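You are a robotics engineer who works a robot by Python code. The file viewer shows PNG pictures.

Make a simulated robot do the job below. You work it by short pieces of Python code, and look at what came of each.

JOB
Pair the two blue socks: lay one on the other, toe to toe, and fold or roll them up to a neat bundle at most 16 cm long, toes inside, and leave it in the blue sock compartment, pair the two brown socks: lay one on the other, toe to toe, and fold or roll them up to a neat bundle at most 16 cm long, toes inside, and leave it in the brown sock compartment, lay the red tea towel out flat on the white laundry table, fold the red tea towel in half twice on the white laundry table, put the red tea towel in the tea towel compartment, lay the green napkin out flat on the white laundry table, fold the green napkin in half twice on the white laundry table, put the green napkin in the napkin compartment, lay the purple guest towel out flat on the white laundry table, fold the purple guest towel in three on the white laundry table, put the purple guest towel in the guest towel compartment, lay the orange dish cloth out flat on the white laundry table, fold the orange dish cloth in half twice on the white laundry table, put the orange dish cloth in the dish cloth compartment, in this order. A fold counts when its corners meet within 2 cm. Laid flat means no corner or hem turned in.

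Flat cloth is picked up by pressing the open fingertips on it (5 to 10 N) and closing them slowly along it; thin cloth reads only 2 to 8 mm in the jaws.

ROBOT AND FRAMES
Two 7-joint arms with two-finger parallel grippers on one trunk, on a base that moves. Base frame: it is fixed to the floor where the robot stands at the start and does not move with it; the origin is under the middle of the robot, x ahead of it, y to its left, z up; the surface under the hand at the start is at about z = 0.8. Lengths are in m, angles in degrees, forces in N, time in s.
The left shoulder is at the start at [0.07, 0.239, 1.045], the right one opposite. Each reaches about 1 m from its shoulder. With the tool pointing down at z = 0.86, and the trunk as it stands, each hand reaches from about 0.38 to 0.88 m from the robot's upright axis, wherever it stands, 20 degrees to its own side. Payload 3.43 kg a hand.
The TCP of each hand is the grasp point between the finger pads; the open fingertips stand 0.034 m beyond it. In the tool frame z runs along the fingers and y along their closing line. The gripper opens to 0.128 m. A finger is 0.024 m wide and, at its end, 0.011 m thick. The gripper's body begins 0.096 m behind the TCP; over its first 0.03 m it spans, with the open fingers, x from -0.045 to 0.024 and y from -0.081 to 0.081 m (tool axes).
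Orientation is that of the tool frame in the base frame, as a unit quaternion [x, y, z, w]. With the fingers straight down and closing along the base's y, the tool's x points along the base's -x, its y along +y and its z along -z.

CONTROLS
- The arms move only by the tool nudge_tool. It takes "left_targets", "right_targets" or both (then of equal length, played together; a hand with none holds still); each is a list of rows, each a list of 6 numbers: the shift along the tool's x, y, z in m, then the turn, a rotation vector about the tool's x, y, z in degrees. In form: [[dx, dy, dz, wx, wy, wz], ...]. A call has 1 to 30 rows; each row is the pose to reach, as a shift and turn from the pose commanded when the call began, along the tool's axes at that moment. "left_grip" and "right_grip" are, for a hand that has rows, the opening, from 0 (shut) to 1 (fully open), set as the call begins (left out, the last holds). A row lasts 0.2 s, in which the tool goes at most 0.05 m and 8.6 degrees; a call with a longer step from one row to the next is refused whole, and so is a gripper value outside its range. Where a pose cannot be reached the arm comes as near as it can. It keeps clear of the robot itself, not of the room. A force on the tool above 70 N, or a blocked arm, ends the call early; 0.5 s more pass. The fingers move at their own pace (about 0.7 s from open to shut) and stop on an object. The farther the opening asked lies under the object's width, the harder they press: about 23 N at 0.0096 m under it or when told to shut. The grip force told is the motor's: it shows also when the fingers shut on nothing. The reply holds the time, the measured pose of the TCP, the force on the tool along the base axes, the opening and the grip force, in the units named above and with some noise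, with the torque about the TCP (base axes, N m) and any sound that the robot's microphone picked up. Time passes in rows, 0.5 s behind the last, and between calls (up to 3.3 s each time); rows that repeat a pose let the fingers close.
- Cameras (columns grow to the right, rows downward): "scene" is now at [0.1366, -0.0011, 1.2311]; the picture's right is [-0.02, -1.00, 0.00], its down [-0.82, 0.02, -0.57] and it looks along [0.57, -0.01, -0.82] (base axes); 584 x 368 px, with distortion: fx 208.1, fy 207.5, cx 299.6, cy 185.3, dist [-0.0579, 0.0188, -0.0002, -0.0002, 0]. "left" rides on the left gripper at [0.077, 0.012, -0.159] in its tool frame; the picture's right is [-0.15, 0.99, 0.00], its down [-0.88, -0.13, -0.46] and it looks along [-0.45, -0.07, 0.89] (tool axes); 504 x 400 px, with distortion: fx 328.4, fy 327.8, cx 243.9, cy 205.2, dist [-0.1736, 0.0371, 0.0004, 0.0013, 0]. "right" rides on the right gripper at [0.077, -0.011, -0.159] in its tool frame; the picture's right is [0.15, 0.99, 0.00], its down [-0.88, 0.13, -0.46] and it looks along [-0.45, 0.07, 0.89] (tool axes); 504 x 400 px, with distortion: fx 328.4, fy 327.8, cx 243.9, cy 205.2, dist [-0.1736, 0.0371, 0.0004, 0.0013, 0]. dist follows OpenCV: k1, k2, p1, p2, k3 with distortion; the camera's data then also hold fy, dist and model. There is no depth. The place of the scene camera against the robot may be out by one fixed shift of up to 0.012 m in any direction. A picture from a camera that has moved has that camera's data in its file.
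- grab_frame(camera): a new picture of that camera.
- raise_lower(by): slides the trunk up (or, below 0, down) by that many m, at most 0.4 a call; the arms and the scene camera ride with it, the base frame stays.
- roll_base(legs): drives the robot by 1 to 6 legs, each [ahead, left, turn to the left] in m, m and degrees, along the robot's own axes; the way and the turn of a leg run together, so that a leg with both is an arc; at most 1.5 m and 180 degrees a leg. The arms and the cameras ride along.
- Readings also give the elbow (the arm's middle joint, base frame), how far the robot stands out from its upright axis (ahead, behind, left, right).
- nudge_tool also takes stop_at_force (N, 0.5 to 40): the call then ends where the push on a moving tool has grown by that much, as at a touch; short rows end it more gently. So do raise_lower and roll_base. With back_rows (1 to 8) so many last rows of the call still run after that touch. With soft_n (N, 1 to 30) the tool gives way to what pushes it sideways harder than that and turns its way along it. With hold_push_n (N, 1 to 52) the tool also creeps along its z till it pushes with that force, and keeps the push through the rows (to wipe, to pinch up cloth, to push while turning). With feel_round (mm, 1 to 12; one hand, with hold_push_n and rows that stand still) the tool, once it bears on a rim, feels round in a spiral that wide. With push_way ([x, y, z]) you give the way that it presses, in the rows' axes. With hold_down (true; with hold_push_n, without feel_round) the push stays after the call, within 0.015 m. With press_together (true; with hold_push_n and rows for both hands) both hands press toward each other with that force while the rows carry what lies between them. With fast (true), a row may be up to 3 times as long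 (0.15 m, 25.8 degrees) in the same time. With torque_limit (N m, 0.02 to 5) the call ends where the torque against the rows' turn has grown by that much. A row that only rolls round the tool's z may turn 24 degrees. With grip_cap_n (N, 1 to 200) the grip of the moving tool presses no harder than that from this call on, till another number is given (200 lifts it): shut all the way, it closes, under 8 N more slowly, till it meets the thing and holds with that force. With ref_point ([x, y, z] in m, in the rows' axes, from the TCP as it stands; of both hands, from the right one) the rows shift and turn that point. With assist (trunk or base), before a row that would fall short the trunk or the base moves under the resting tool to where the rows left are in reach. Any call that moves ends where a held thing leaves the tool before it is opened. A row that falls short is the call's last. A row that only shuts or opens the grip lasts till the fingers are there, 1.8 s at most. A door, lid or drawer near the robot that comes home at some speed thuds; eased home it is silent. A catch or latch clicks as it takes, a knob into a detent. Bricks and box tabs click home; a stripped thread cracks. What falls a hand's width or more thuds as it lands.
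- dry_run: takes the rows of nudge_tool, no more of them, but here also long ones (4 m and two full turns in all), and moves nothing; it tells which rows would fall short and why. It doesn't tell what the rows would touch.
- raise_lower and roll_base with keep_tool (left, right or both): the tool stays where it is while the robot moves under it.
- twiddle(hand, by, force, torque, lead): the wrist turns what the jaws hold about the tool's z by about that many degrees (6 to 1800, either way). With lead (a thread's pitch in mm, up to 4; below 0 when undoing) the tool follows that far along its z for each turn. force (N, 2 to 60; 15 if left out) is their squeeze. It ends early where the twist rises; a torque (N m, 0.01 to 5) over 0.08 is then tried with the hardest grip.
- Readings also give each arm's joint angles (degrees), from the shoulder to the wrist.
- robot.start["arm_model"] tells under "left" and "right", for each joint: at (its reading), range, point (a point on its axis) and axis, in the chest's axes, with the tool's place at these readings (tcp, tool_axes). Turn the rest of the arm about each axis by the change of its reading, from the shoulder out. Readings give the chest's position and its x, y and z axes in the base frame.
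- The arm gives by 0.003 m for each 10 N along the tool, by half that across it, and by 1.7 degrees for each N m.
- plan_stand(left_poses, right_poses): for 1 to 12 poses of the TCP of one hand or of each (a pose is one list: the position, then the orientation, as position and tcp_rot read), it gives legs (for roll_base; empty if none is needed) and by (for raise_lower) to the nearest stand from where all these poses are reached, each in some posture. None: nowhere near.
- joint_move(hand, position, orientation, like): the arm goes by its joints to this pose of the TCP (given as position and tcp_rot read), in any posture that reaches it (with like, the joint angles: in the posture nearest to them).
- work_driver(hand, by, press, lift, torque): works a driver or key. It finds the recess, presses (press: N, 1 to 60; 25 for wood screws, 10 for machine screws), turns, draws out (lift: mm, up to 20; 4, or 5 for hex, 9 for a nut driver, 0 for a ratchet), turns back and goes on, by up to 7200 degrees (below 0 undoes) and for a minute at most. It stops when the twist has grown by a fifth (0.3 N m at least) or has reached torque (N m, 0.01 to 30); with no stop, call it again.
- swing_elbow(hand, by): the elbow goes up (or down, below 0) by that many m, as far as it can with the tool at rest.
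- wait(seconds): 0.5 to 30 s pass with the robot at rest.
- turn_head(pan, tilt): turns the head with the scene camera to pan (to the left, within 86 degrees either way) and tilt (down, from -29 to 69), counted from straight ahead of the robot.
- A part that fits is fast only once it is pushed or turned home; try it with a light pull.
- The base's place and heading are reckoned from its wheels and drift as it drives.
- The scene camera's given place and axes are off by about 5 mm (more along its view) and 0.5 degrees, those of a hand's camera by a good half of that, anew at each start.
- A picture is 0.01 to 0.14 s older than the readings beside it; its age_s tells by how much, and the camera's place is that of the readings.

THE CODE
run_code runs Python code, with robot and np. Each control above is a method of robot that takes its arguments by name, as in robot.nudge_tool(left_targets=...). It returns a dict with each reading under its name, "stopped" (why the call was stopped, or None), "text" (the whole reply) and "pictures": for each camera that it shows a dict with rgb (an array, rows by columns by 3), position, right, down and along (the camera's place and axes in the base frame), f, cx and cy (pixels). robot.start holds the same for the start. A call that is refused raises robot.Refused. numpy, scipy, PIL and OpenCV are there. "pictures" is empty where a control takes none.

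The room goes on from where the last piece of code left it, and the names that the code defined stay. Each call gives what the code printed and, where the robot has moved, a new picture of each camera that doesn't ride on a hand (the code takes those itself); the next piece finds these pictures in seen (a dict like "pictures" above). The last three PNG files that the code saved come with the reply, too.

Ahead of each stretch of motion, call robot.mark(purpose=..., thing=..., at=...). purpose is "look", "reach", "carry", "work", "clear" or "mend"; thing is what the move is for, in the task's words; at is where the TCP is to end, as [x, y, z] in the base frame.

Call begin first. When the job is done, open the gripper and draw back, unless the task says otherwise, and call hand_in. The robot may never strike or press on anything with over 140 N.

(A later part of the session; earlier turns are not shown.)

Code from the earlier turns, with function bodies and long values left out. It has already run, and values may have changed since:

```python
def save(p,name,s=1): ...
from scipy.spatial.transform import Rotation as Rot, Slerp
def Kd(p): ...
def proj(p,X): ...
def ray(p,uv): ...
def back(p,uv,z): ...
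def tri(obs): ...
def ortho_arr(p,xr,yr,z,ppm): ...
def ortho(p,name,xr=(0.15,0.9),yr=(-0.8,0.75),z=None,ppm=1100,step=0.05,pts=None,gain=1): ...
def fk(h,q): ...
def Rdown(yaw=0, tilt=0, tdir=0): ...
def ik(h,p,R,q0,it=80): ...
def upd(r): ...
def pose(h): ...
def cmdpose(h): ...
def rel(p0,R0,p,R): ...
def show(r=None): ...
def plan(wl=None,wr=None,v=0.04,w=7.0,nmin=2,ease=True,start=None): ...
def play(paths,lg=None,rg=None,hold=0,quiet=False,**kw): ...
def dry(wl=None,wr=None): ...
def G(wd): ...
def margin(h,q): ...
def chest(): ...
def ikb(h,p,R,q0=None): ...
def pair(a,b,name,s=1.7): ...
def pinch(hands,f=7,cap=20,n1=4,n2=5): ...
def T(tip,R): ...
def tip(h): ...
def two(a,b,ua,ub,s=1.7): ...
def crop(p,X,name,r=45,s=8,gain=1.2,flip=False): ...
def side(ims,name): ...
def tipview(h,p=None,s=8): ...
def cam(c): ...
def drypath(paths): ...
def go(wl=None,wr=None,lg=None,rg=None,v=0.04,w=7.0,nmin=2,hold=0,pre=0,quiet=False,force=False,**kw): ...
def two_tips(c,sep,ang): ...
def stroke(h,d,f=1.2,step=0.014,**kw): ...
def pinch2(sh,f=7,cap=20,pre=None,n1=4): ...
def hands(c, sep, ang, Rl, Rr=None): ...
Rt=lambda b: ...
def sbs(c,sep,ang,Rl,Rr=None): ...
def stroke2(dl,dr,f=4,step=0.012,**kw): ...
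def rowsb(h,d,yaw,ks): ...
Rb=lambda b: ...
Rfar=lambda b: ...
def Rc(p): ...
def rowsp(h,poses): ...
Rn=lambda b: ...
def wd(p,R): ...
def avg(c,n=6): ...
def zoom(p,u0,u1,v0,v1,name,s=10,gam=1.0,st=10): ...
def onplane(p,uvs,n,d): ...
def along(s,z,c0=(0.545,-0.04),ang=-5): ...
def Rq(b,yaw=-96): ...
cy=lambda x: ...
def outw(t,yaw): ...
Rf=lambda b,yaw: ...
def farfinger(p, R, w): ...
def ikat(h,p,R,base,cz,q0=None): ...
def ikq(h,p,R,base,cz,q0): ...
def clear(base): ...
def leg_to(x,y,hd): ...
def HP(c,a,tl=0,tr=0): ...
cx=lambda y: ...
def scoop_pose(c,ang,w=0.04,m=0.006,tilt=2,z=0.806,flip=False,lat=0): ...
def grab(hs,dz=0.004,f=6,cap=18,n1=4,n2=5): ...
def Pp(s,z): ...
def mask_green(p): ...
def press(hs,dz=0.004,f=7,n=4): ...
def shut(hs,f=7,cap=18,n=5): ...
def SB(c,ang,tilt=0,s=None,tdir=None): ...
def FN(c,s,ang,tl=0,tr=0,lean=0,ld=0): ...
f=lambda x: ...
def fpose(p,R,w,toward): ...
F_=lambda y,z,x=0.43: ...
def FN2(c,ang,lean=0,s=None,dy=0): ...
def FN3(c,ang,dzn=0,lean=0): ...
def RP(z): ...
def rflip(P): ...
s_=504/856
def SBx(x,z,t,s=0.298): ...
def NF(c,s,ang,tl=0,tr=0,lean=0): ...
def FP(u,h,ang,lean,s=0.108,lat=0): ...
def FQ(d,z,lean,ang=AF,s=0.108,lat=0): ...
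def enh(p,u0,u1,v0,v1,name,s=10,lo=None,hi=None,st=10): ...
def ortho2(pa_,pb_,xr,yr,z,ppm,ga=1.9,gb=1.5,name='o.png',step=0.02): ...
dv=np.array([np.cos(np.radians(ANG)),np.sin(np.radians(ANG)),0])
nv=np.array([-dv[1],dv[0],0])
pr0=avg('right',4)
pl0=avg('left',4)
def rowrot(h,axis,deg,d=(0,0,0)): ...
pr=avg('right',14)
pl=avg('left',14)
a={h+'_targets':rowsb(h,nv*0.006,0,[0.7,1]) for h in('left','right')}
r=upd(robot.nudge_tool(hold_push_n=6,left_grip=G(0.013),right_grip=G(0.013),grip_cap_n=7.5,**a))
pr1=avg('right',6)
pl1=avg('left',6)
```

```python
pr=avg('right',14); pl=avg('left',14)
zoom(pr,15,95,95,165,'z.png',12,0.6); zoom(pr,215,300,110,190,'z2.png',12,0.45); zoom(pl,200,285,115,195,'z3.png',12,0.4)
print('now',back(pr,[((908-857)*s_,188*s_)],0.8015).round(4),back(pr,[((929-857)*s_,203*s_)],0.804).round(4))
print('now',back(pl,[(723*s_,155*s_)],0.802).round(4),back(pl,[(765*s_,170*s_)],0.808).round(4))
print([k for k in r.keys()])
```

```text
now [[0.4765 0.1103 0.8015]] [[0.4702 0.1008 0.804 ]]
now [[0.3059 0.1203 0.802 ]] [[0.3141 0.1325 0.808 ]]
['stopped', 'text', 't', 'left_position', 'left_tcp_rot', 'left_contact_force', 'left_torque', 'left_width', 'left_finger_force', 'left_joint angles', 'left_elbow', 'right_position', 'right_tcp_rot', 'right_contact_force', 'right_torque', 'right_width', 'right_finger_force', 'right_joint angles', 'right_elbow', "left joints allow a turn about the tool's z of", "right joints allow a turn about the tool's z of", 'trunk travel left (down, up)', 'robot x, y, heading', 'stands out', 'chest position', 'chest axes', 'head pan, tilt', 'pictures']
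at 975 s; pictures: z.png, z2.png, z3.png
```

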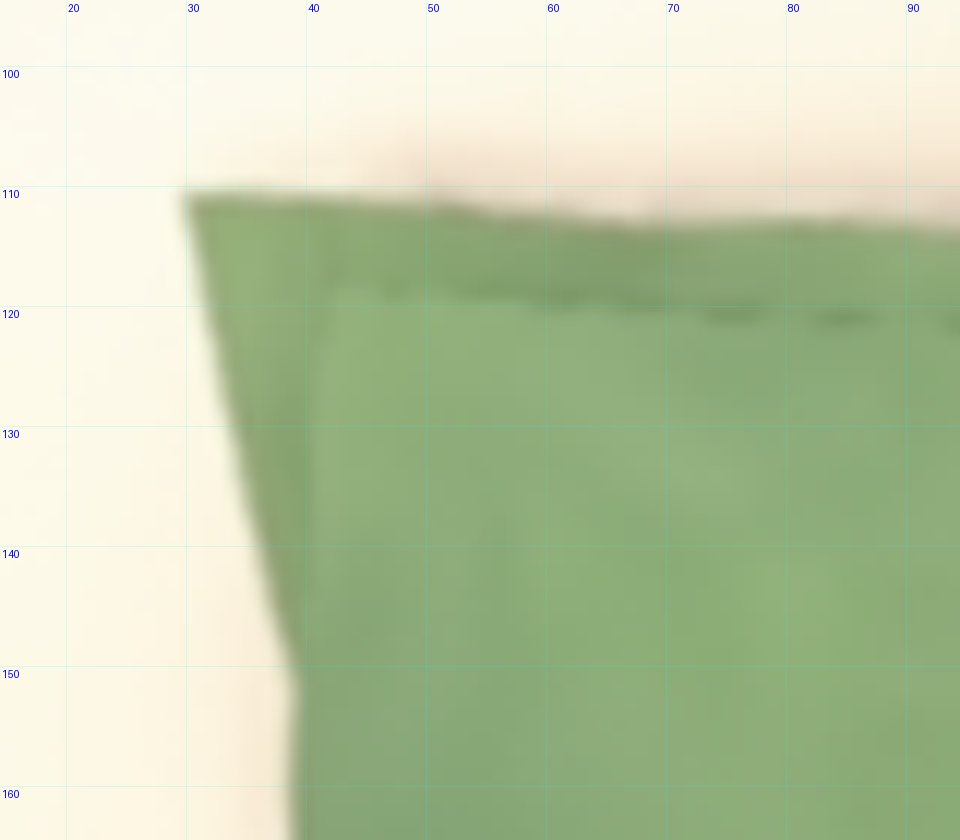

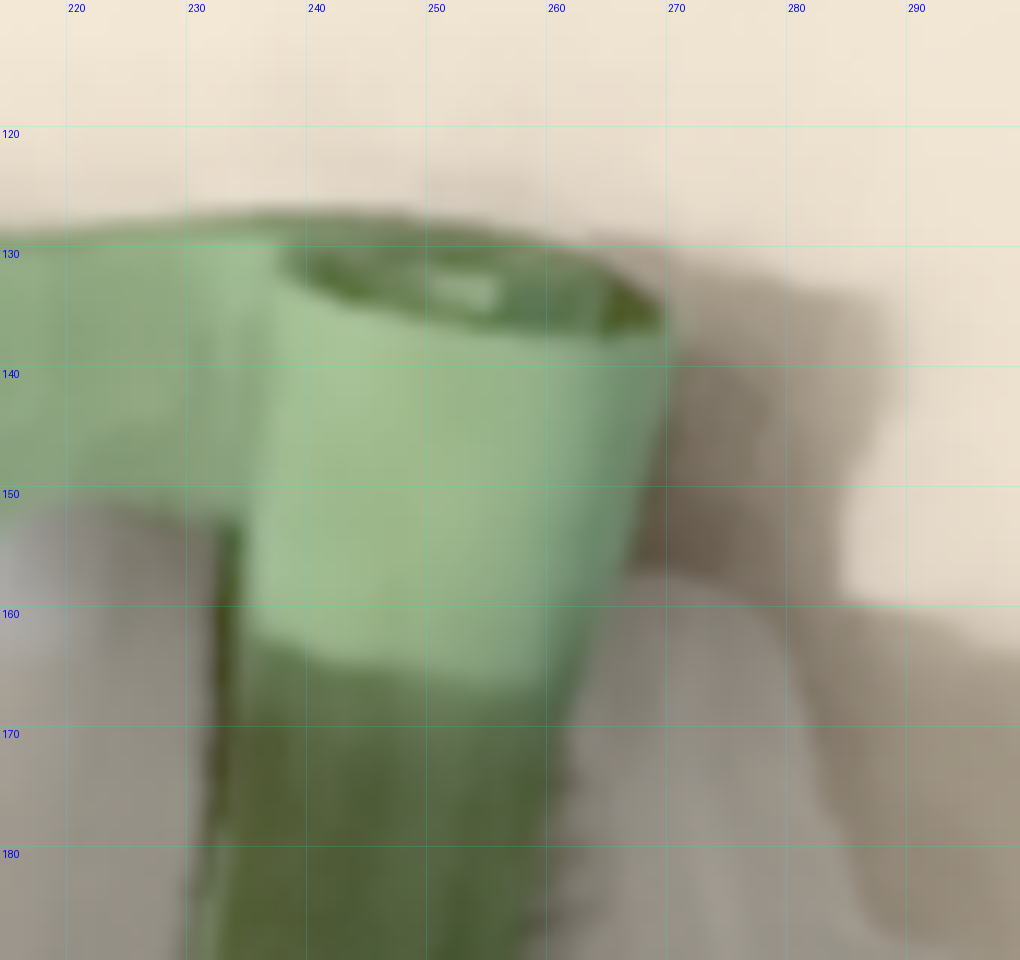

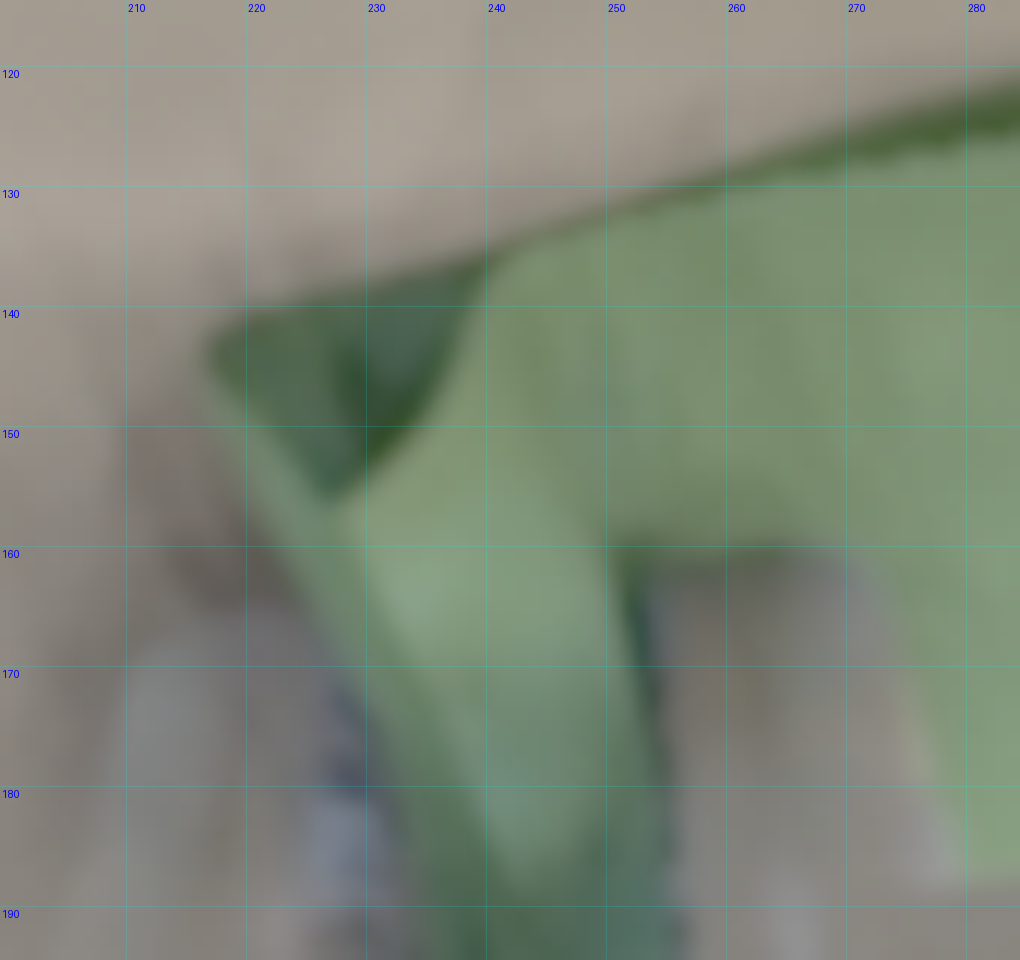

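```python
r=upd(robot.nudge_tool(hold_push_n=6,left_grip=0,grip_cap_n=20,left_targets=rowsb('left',nv*0.004,0,[0.7,1,1,1]))); show(r)
p0,R0=cmdpose('right')
r=go(wr=[(p0+[0,0,0.006],R0)],v=0.006,quiet=True)
r=go(wr=[(p0+nv*0.0125+[0,0,0.006],R0),(p0+nv*0.0135+[0,0,0.003],R0)],rg=G(0.046),v=0.007,quiet=True,grip_cap_n=200)
r=press(['right'],dz=0.003,f=7,n=3)
pr=avg('right',10); pl=avg('left',6); pair(pl,pr,'h.png'); zoom(pr,185,320,105,195,'z2.png',9,0.45)
```

```text
t 975.6 stopped: None | chest [-0.0786, -0.0064, 1.3545] base [-0.0835, -0.0085, -6.4]
  left [0.3214, -0.0004, 0.8361] q [0.103, 0.995, 0.011, 0.003] F [-0.3, -1.1, 4.5] w 0.0045 gf 19.9 J [51.6, 23.6, -92.8, 114.8, 49.9, -90.0, 87.2]
  right [0.4267, -0.0267, 0.8362] q [0.995, -0.099, 0.003, -0.019] F [-0.9, -1.3, 5.8] w 0.0157 gf 5.3 J [67.2, 11.0, -104.2, 92.0, -114.4, 71.3, 92.4]
  >> left joints allow a turn about the tool's z of: [150.0, -120.0]
right [ 0.4296 -0.0122  0.8357] F [-0.4 -0.6  7.9] mean [-1.14 -2.14  9.76] tq [ 0.13 -0.08  0.01] centre of pressure 0.0118 0.019 zaxis [ 0.0101  0.0412 -0.9991]
at 980 s; pictures: scene, h.png, z2.png
```

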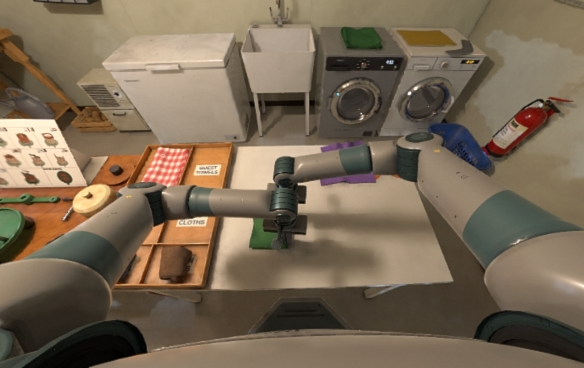

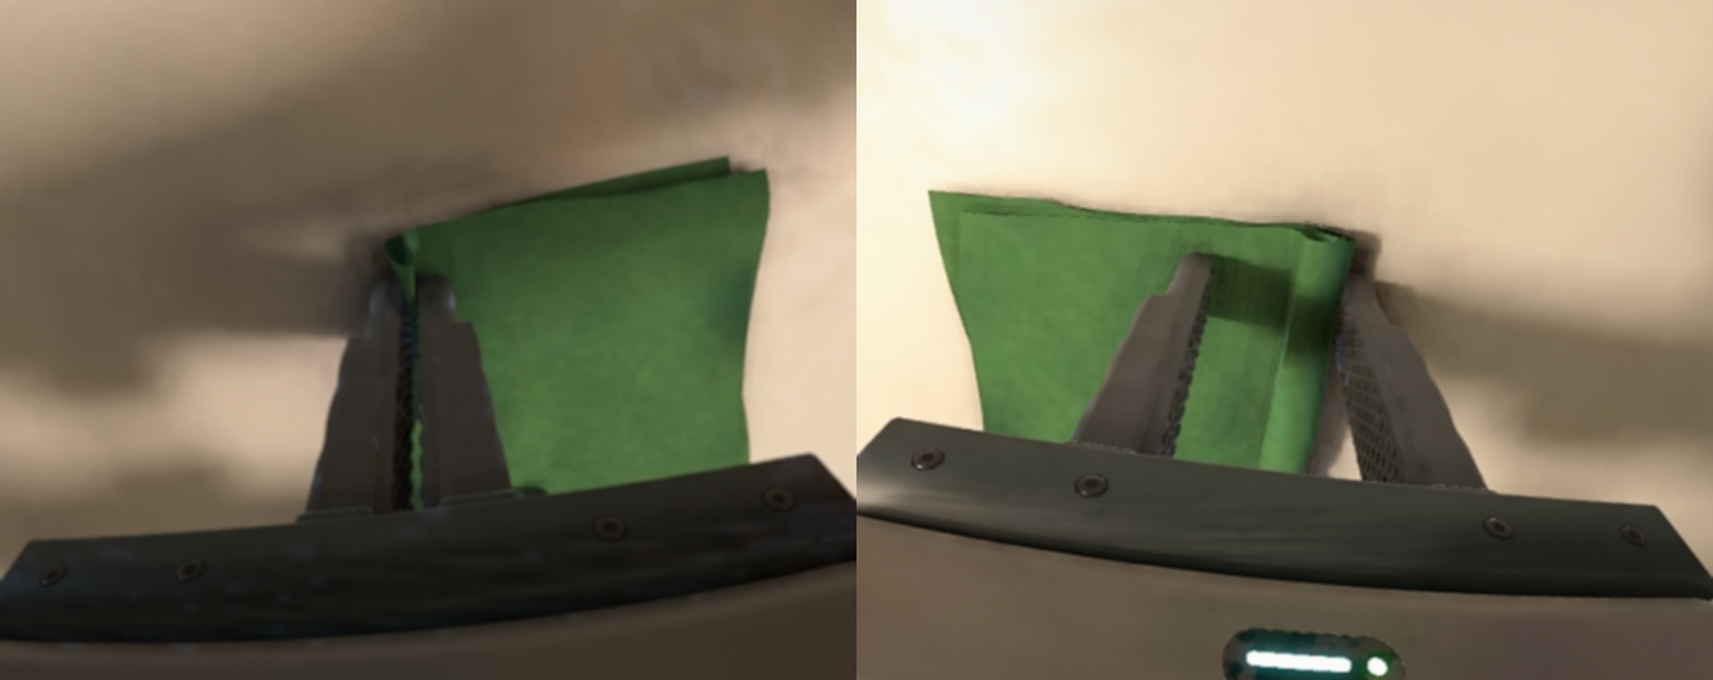

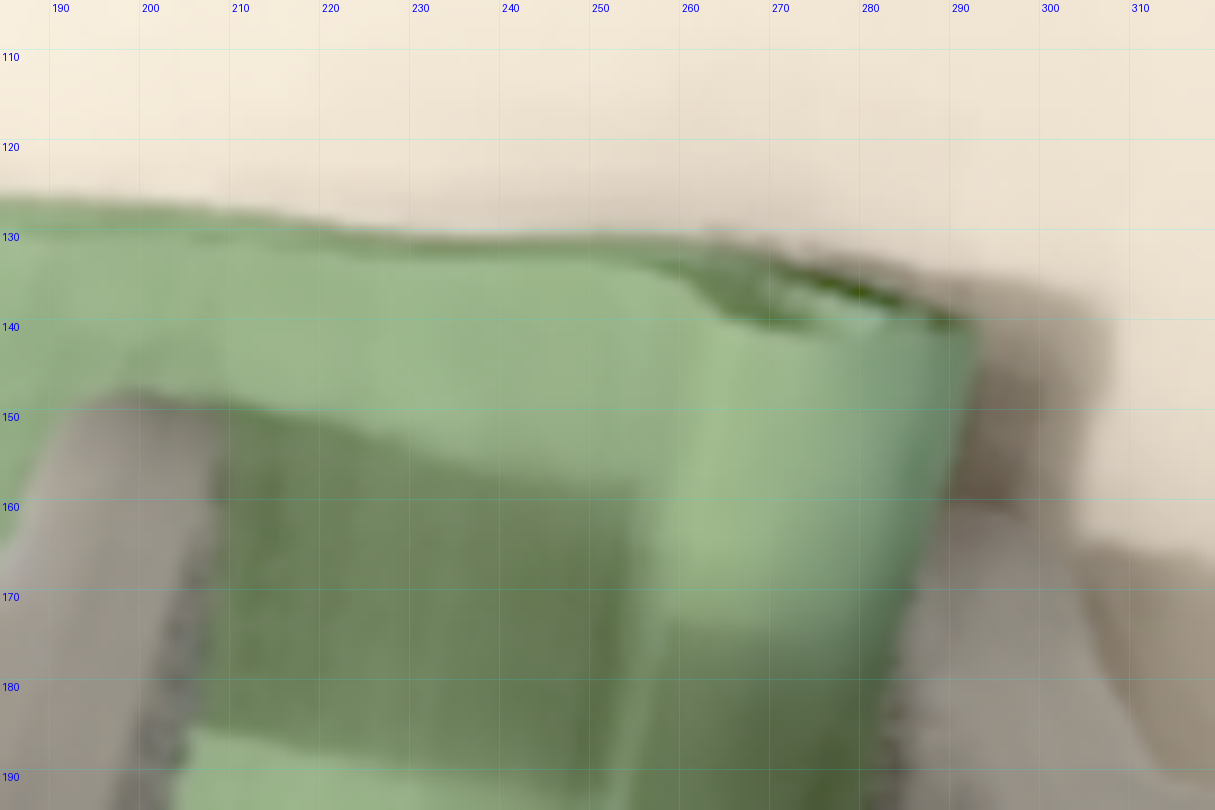

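```python
pr=avg('right',30); enh(pr,30,130,100,190,'z.png',12,st=5)
print('low',back(pr,[((929-857)*s_,189*s_)],0.8015).round(4),'top',back(pr,[((964-857)*s_,211*s_)],0.804).round(4))
print('near',back(pl,[(728*s_,156*s_)],0.802).round(4),back(pl,[(767*s_,170*s_)],0.808).round(4))
```

```text
low [[0.4785 0.1169 0.8015]] top [[0.4692 0.1023 0.804 ]]
near [[0.3076 0.1262 0.802 ]] [[0.3151 0.1372 0.808 ]]
at 980 s; pictures: z.png
```

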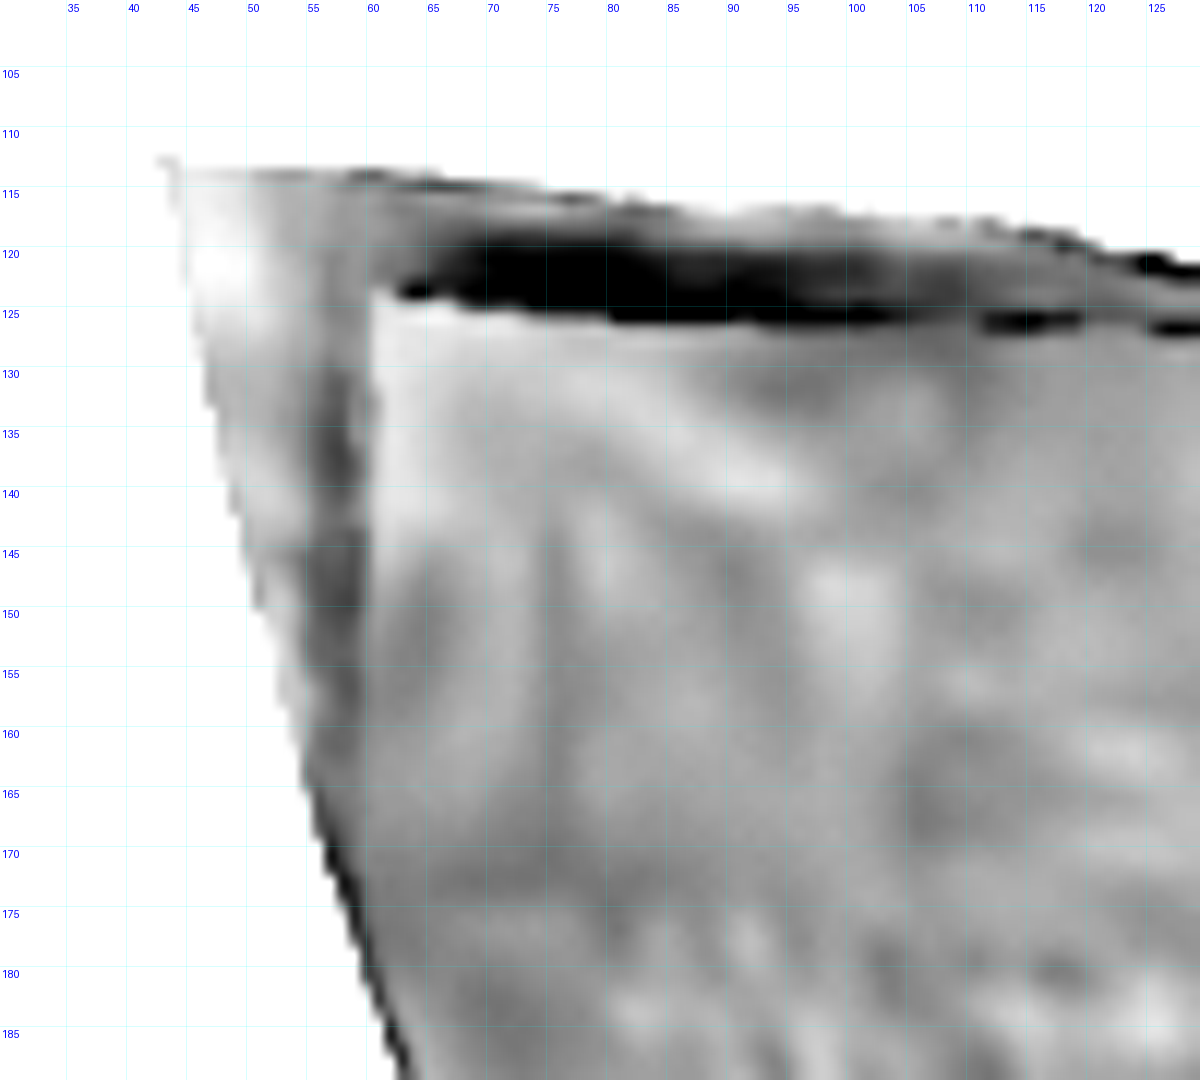

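```python
r=upd(robot.nudge_tool(hold_push_n=9,right_grip=G(0.034),grip_cap_n=12,right_targets=rowsb('right',nv*0.006,0,[0.8,1]))); show(r)
pr=avg('right',12); save(pr,'r.png',2); zoom(pr,185,320,105,195,'z2.png',9,0.45)
```

```text
t 980.5 stopped: None | chest [-0.0794, -0.0047, 1.3547] base [-0.0835, -0.0085, -6.4]
  left [0.3218, 0.0, 0.8368] q [0.103, 0.995, 0.011, 0.003] F [0.1, -0.9, 5.2] w 0.0045 gf 20.8 J [51.6, 23.7, -92.8, 114.8, 49.9, -90.0, 87.1]
  right [0.4306, -0.0052, 0.8354] q [0.995, -0.099, 0.004, -0.021] F [-1.6, -2.4, 9.0] w 0.0352 gf 1.8 J [66.8, 8.4, -103.6, 89.6, -114.4, 71.6, 92.4]
  >> right joints allow a turn about the tool's z of: [110.0, -150.0]
at 981 s; pictures: scene, r.png, z2.png
```

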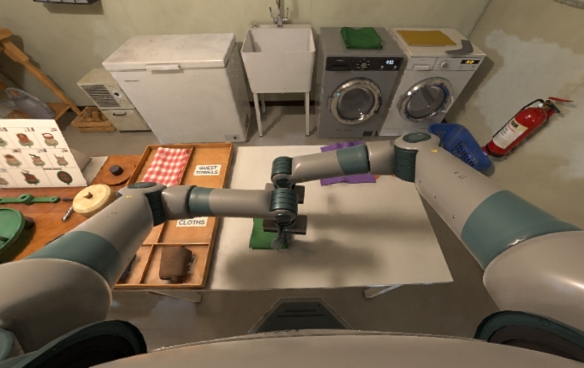

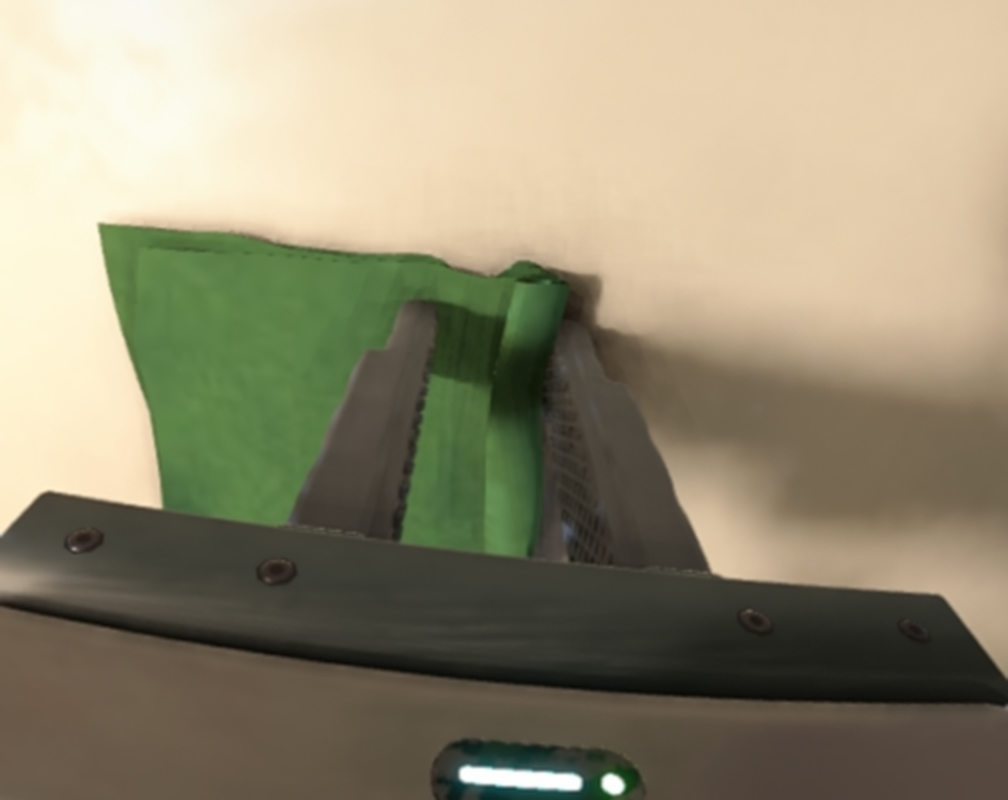

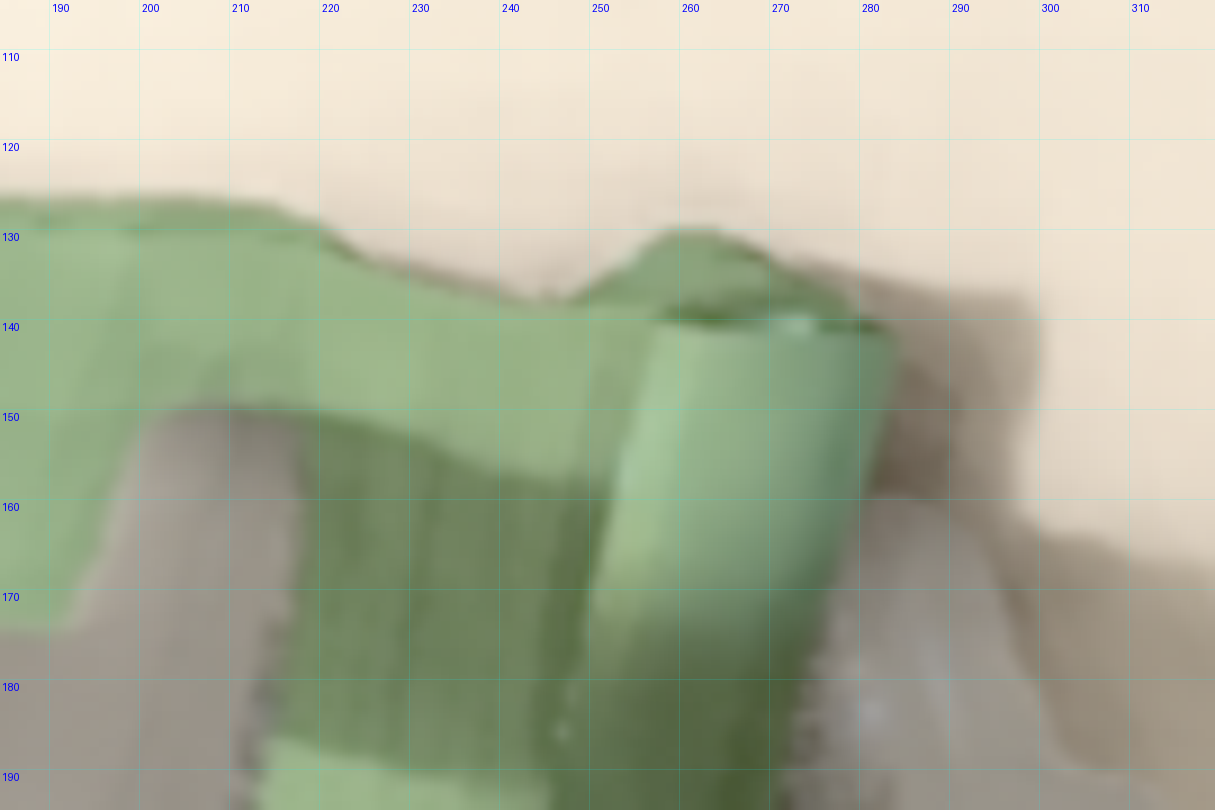

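```python
r=upd(robot.nudge_tool(hold_push_n=9,right_grip=G(0.021),grip_cap_n=12,right_targets=rowsb('right',nv*0.0065,0,[0.8,1])))
pr0=avg('right',6)
r=upd(robot.nudge_tool(hold_push_n=8,right_grip=0,grip_cap_n=20,right_targets=rowsb('right',nv*0.005,0,[0.8,1,1,1]))); show(r)
pr=avg('right',12); pl=avg('left',6); pair(pr0,pr,'h.png'); save(pl,'l.png',2); enh(pr,40,140,100,190,'z.png',10,st=5)
print(tip('left'),tip('right'))
```

```text
t 982.5 stopped: None | chest [-0.0795, -0.0047, 1.3547] base [-0.0835, -0.0085, -6.4]
  left [0.3237, -0.0004, 0.8363] q [0.101, 0.995, 0.015, 0.006] F [2.9, 0.8, 5.1] w 0.0044 gf 20.2 J [51.6, 23.6, -92.8, 114.7, 49.6, -90.3, 87.4]
  right [0.4318, 0.0053, 0.8374] q [0.995, -0.1, -0.001, -0.018] F [-4.1, -4.5, 9.3] w 0.0087 gf 12.9 J [66.7, 6.9, -103.1, 87.9, -113.3, 72.4, 91.9]
  >> right joints allow a turn about the tool's z of: [110.0, -160.0]
[0.3242 0.0006 0.8023] [0.4319 0.0065 0.8034]
at 982 s; pictures: scene, h.png, l.png, z.png
```

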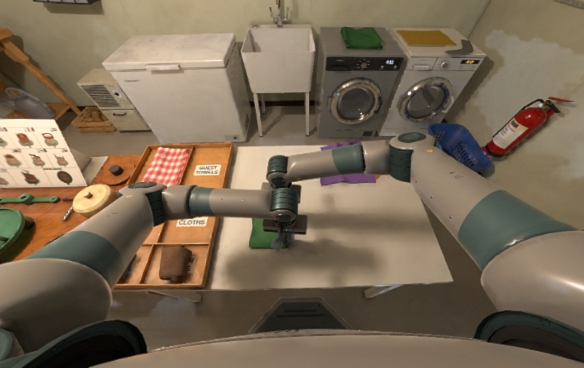

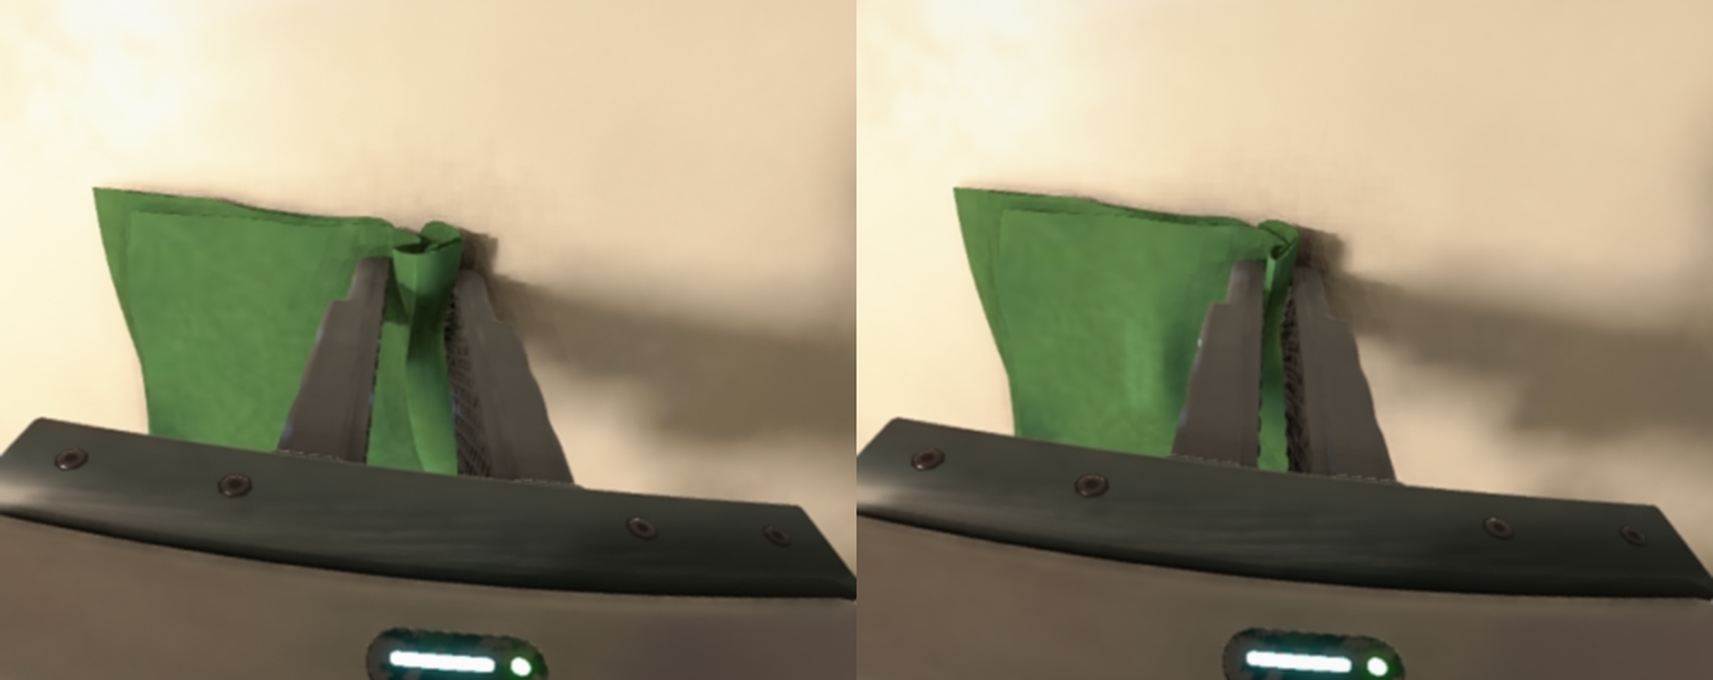

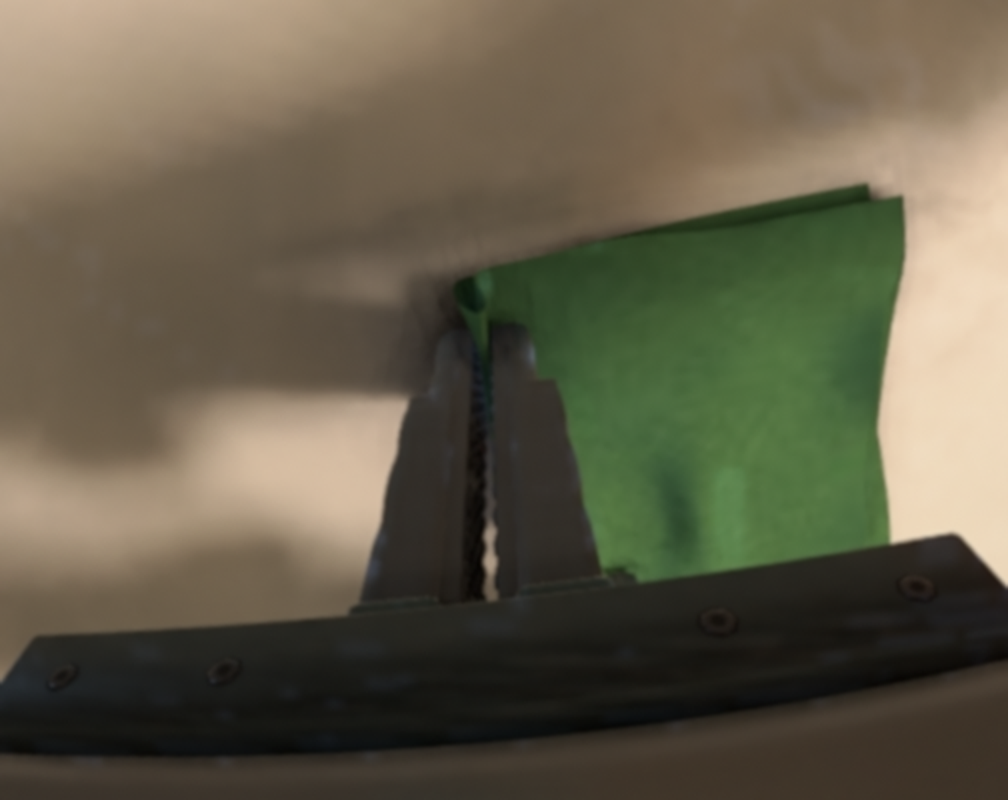

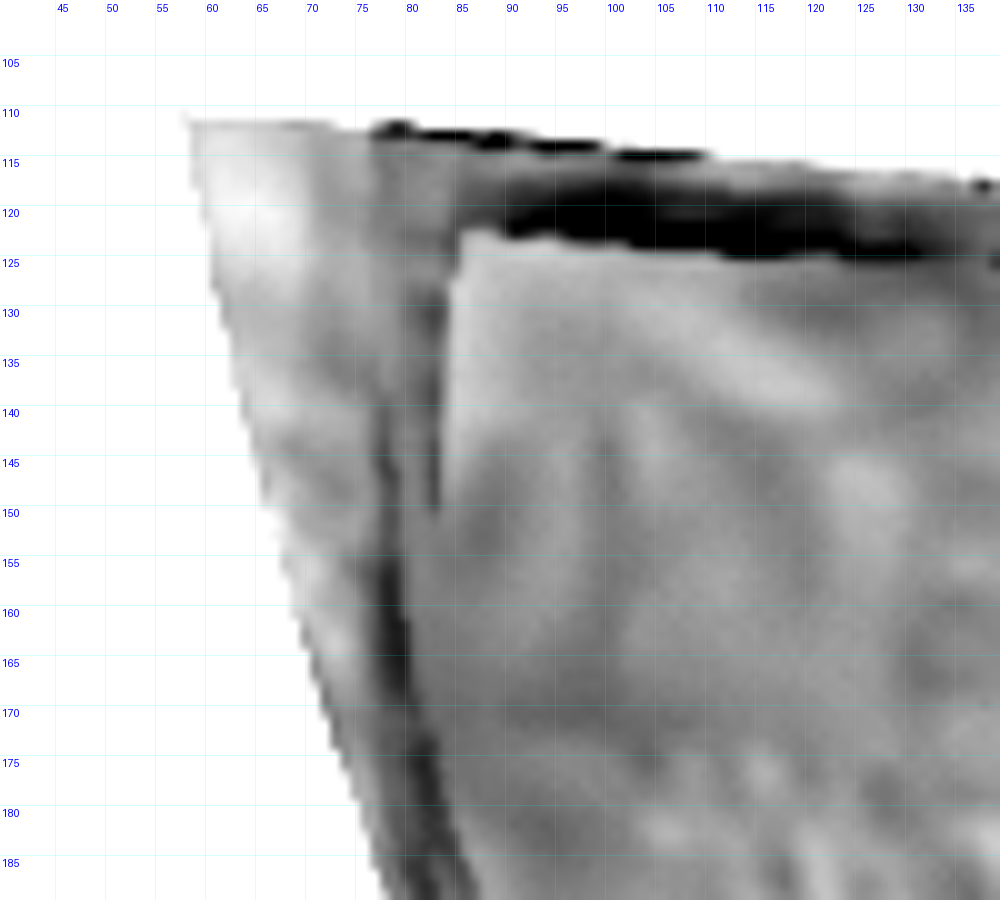

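```python
for st_ in [(-0.0835,-0.0085,-6.4),(0.022,0.387,8.5),(-0.04,0.40,-5.5),(-0.05,0.42,0),(-0.02,0.40,0),(0.0,0.39,5),(-0.03,0.43,-3),(-0.05,0.45,-5.5)]:
    print(st_,clear(st_))
print(r['stands out'], r['trunk travel left (down, up)'], r['head pan, tilt'])
ps=avg('scene',6); ortho(ps,'o.png',xr=(0.15,0.9),yr=(0.15,0.8),z=0.805,ppm=1400,step=0.05)
```

```text
(-0.0835, -0.0085, -6.4) 0.19661556007225683
(0.022, 0.387, 8.5) 0.03562311738982735
(-0.04, 0.4, -5.5) 0.07743821992090595
(-0.05, 0.42, 0) 0.06632202999033485
(-0.02, 0.4, 0) 0.05974957656786922
(0.0, 0.39, 5) 0.04980719433339548
(-0.03, 0.43, -3) 0.04843682210169282
(-0.05, 0.45, -5.5) 0.05272000882862263
[0.612, 0.299, 0.445, 0.328] [-0.835, 0.105] [-1.1, 55.1]
at 982 s; pictures: o.png
```

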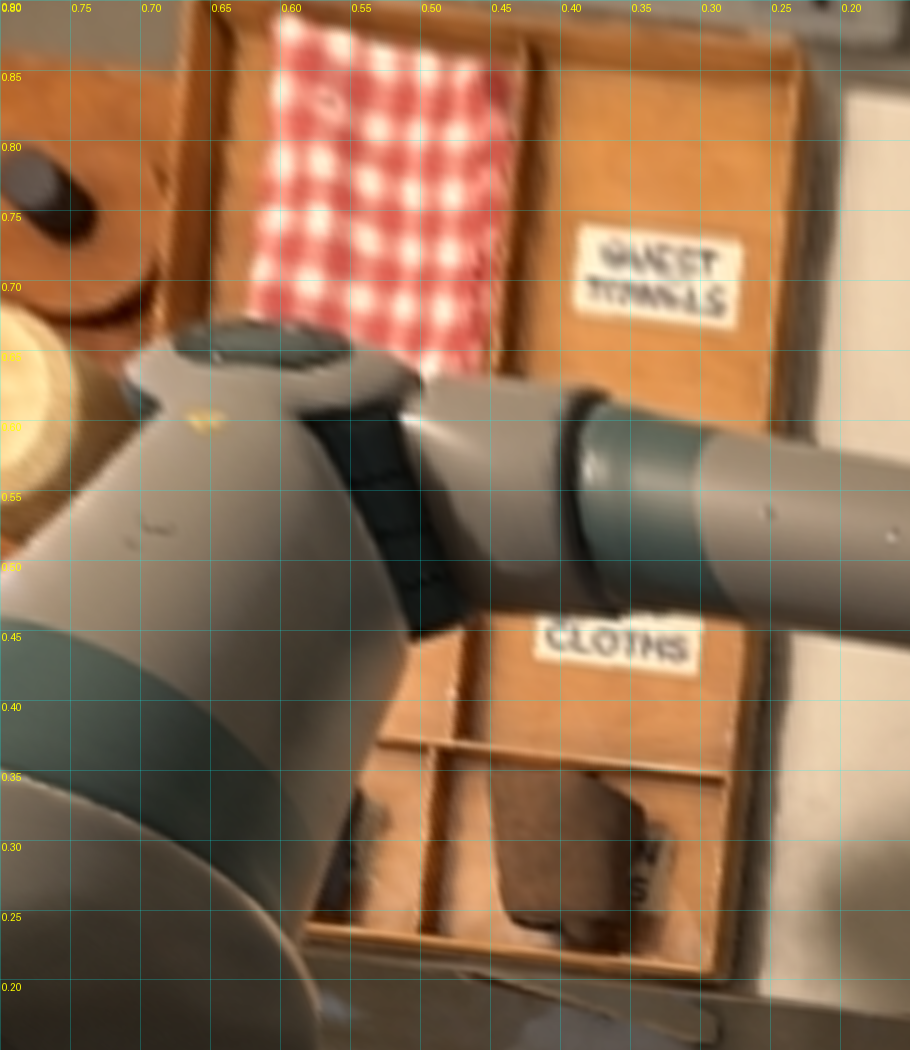

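```python
def HG(pl_,ang,phi,lean=0,s=0.1035,e=0.027):
    "left tip pl_; right tip offset for its deeper bite; phi = body angle below the horizontal"
    d=np.array([np.cos(np.radians(ang)),np.sin(np.radians(ang)),0]); n=np.array([-d[1],d[0],0]); pl_=np.array(pl_,float)
    L=Rot.from_rotvec(np.radians(lean)*d).as_matrix()
    pr_=pl_+d*s+e*(np.cos(np.radians(phi))*n-np.sin(np.radians(phi))*np.array([0,0,1.]))
    return T(pl_,L@Rdown(ang)),T(pr_,L@Rdown(ang-180))
W=[HG((0.324,0.003,0.815),-11.5,5,2),HG((0.329,0.022,0.86),-11.5,35,2),HG((0.337,0.055,0.91),-11,65,1),HG((0.352,0.085,0.96),-10.5,88,0),HG((0.395,0.125,1.02),-9,90,0)]
robot.mark(purpose='carry',thing='green napkin',at=[0.43,0.60,1.05])
r=go([w[0] for w in W],[w[1] for w in W],v=0.022)
pr=avg('right',3); pl=avg('left',3); pair(pl,pr,'h.png')
```

```text
t 986.5 stopped: None | chest [-0.0776, -0.0034, 1.3531] base [-0.0835, -0.0085, -6.4]
  left [0.3946, 0.1266, 1.0519] q [0.077, 0.997, 0.001, -0.001] F [-0.2, 0.0, -0.2] w 0.0037 gf 19.9 J [69.4, 43.2, -75.9, 129.3, 78.2, -99.2, 80.9]
  right [0.4964, 0.107, 1.0282] q [0.997, -0.079, 0.001, -0.002] F [-0.2, -0.4, -0.5] w 0.0049 gf 20.7 J [81.2, -6.9, -91.9, 76.0, -98.6, 86.7, 86.0]
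  >> left joints allow a turn about the tool's z of: [140.0, -90.0] / right joints allow a turn about the tool's z of: [90.0, -250.0]
at 986 s; pictures: scene, h.png
```

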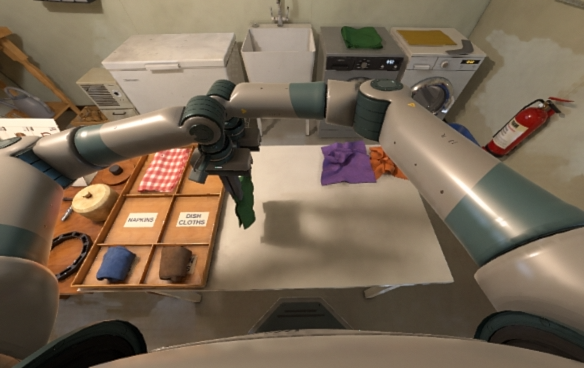

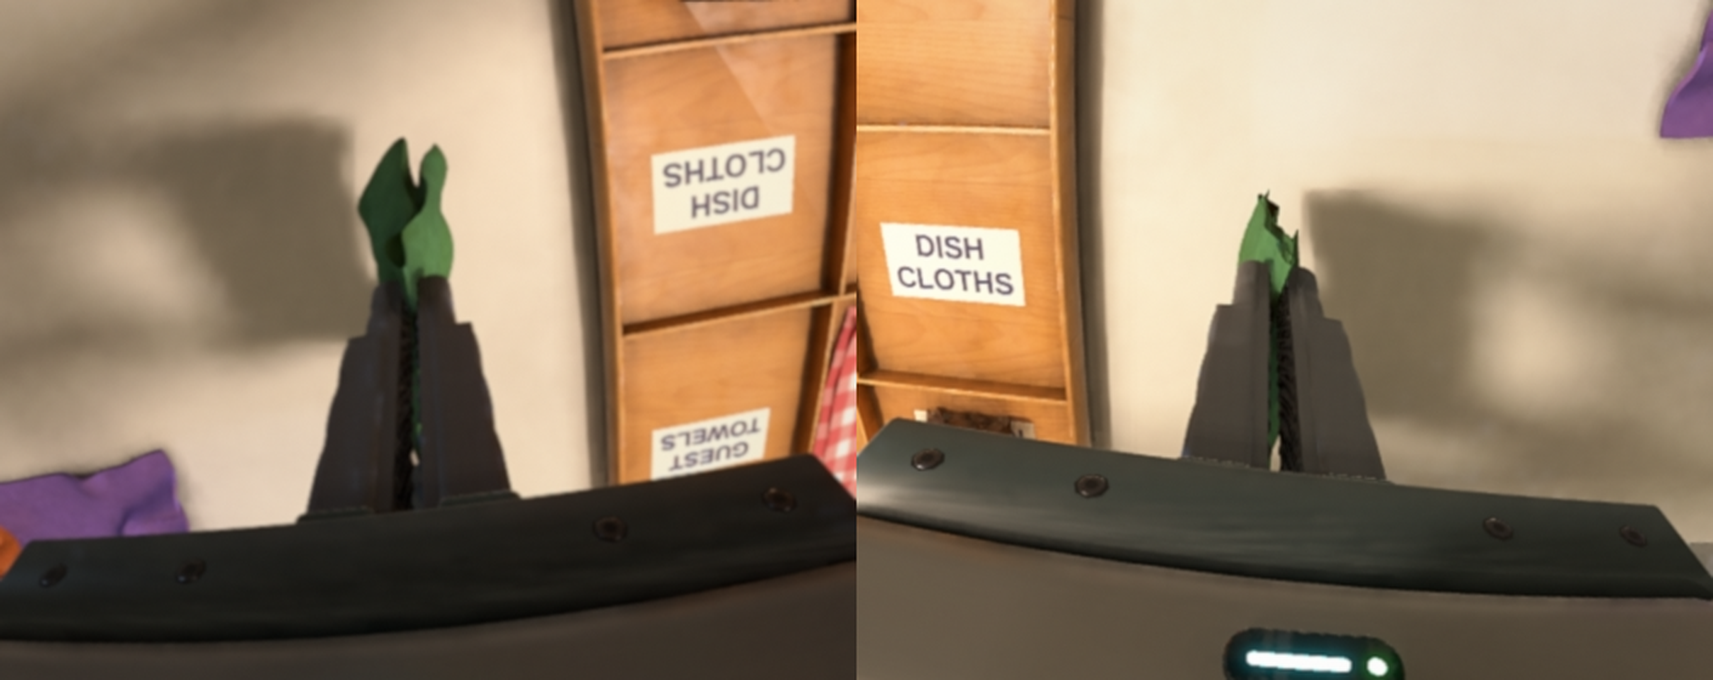

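```python
leg=leg_to(-0.04,0.42,-3); print(leg)
r=upd(robot.roll_base(legs=[leg])); show(r)
pr=avg('right',6); pl=avg('left',6); pair(pl,pr,'h.png'); print(tip('left'),tip('right'))
ortho2(pl,pr,(0.33,0.62),(0.42,0.72),0.805,3000,1.2,1.0)
```

```text
[0.008244284960306474, 0.4306866346858756, 3.4000000000000004]
t 989.4 stopped: None | chest [-0.0369, 0.4262, 1.3533] base [-0.0423, 0.4249, -3.0]
  left [0.4245, 0.5851, 1.0524] q [0.048, 0.999, -0.001, -0.003] F [0.4, -0.1, -0.3] w 0.0037 gf 19.8 J [69.3, 43.2, -75.9, 129.3, 78.2, -99.1, 80.8]
  right [0.5279, 0.5719, 1.028] q [0.999, -0.049, 0.001, -0.004] F [-0.9, -0.2, 0.1] w 0.0049 gf 20.5 J [81.2, -6.7, -91.9, 76.2, -98.6, 86.7, 86.1]
[0.4243 0.585  1.0184] [0.528  0.5722 0.994 ]
at 992 s; pictures: scene, h.png, o.png
```

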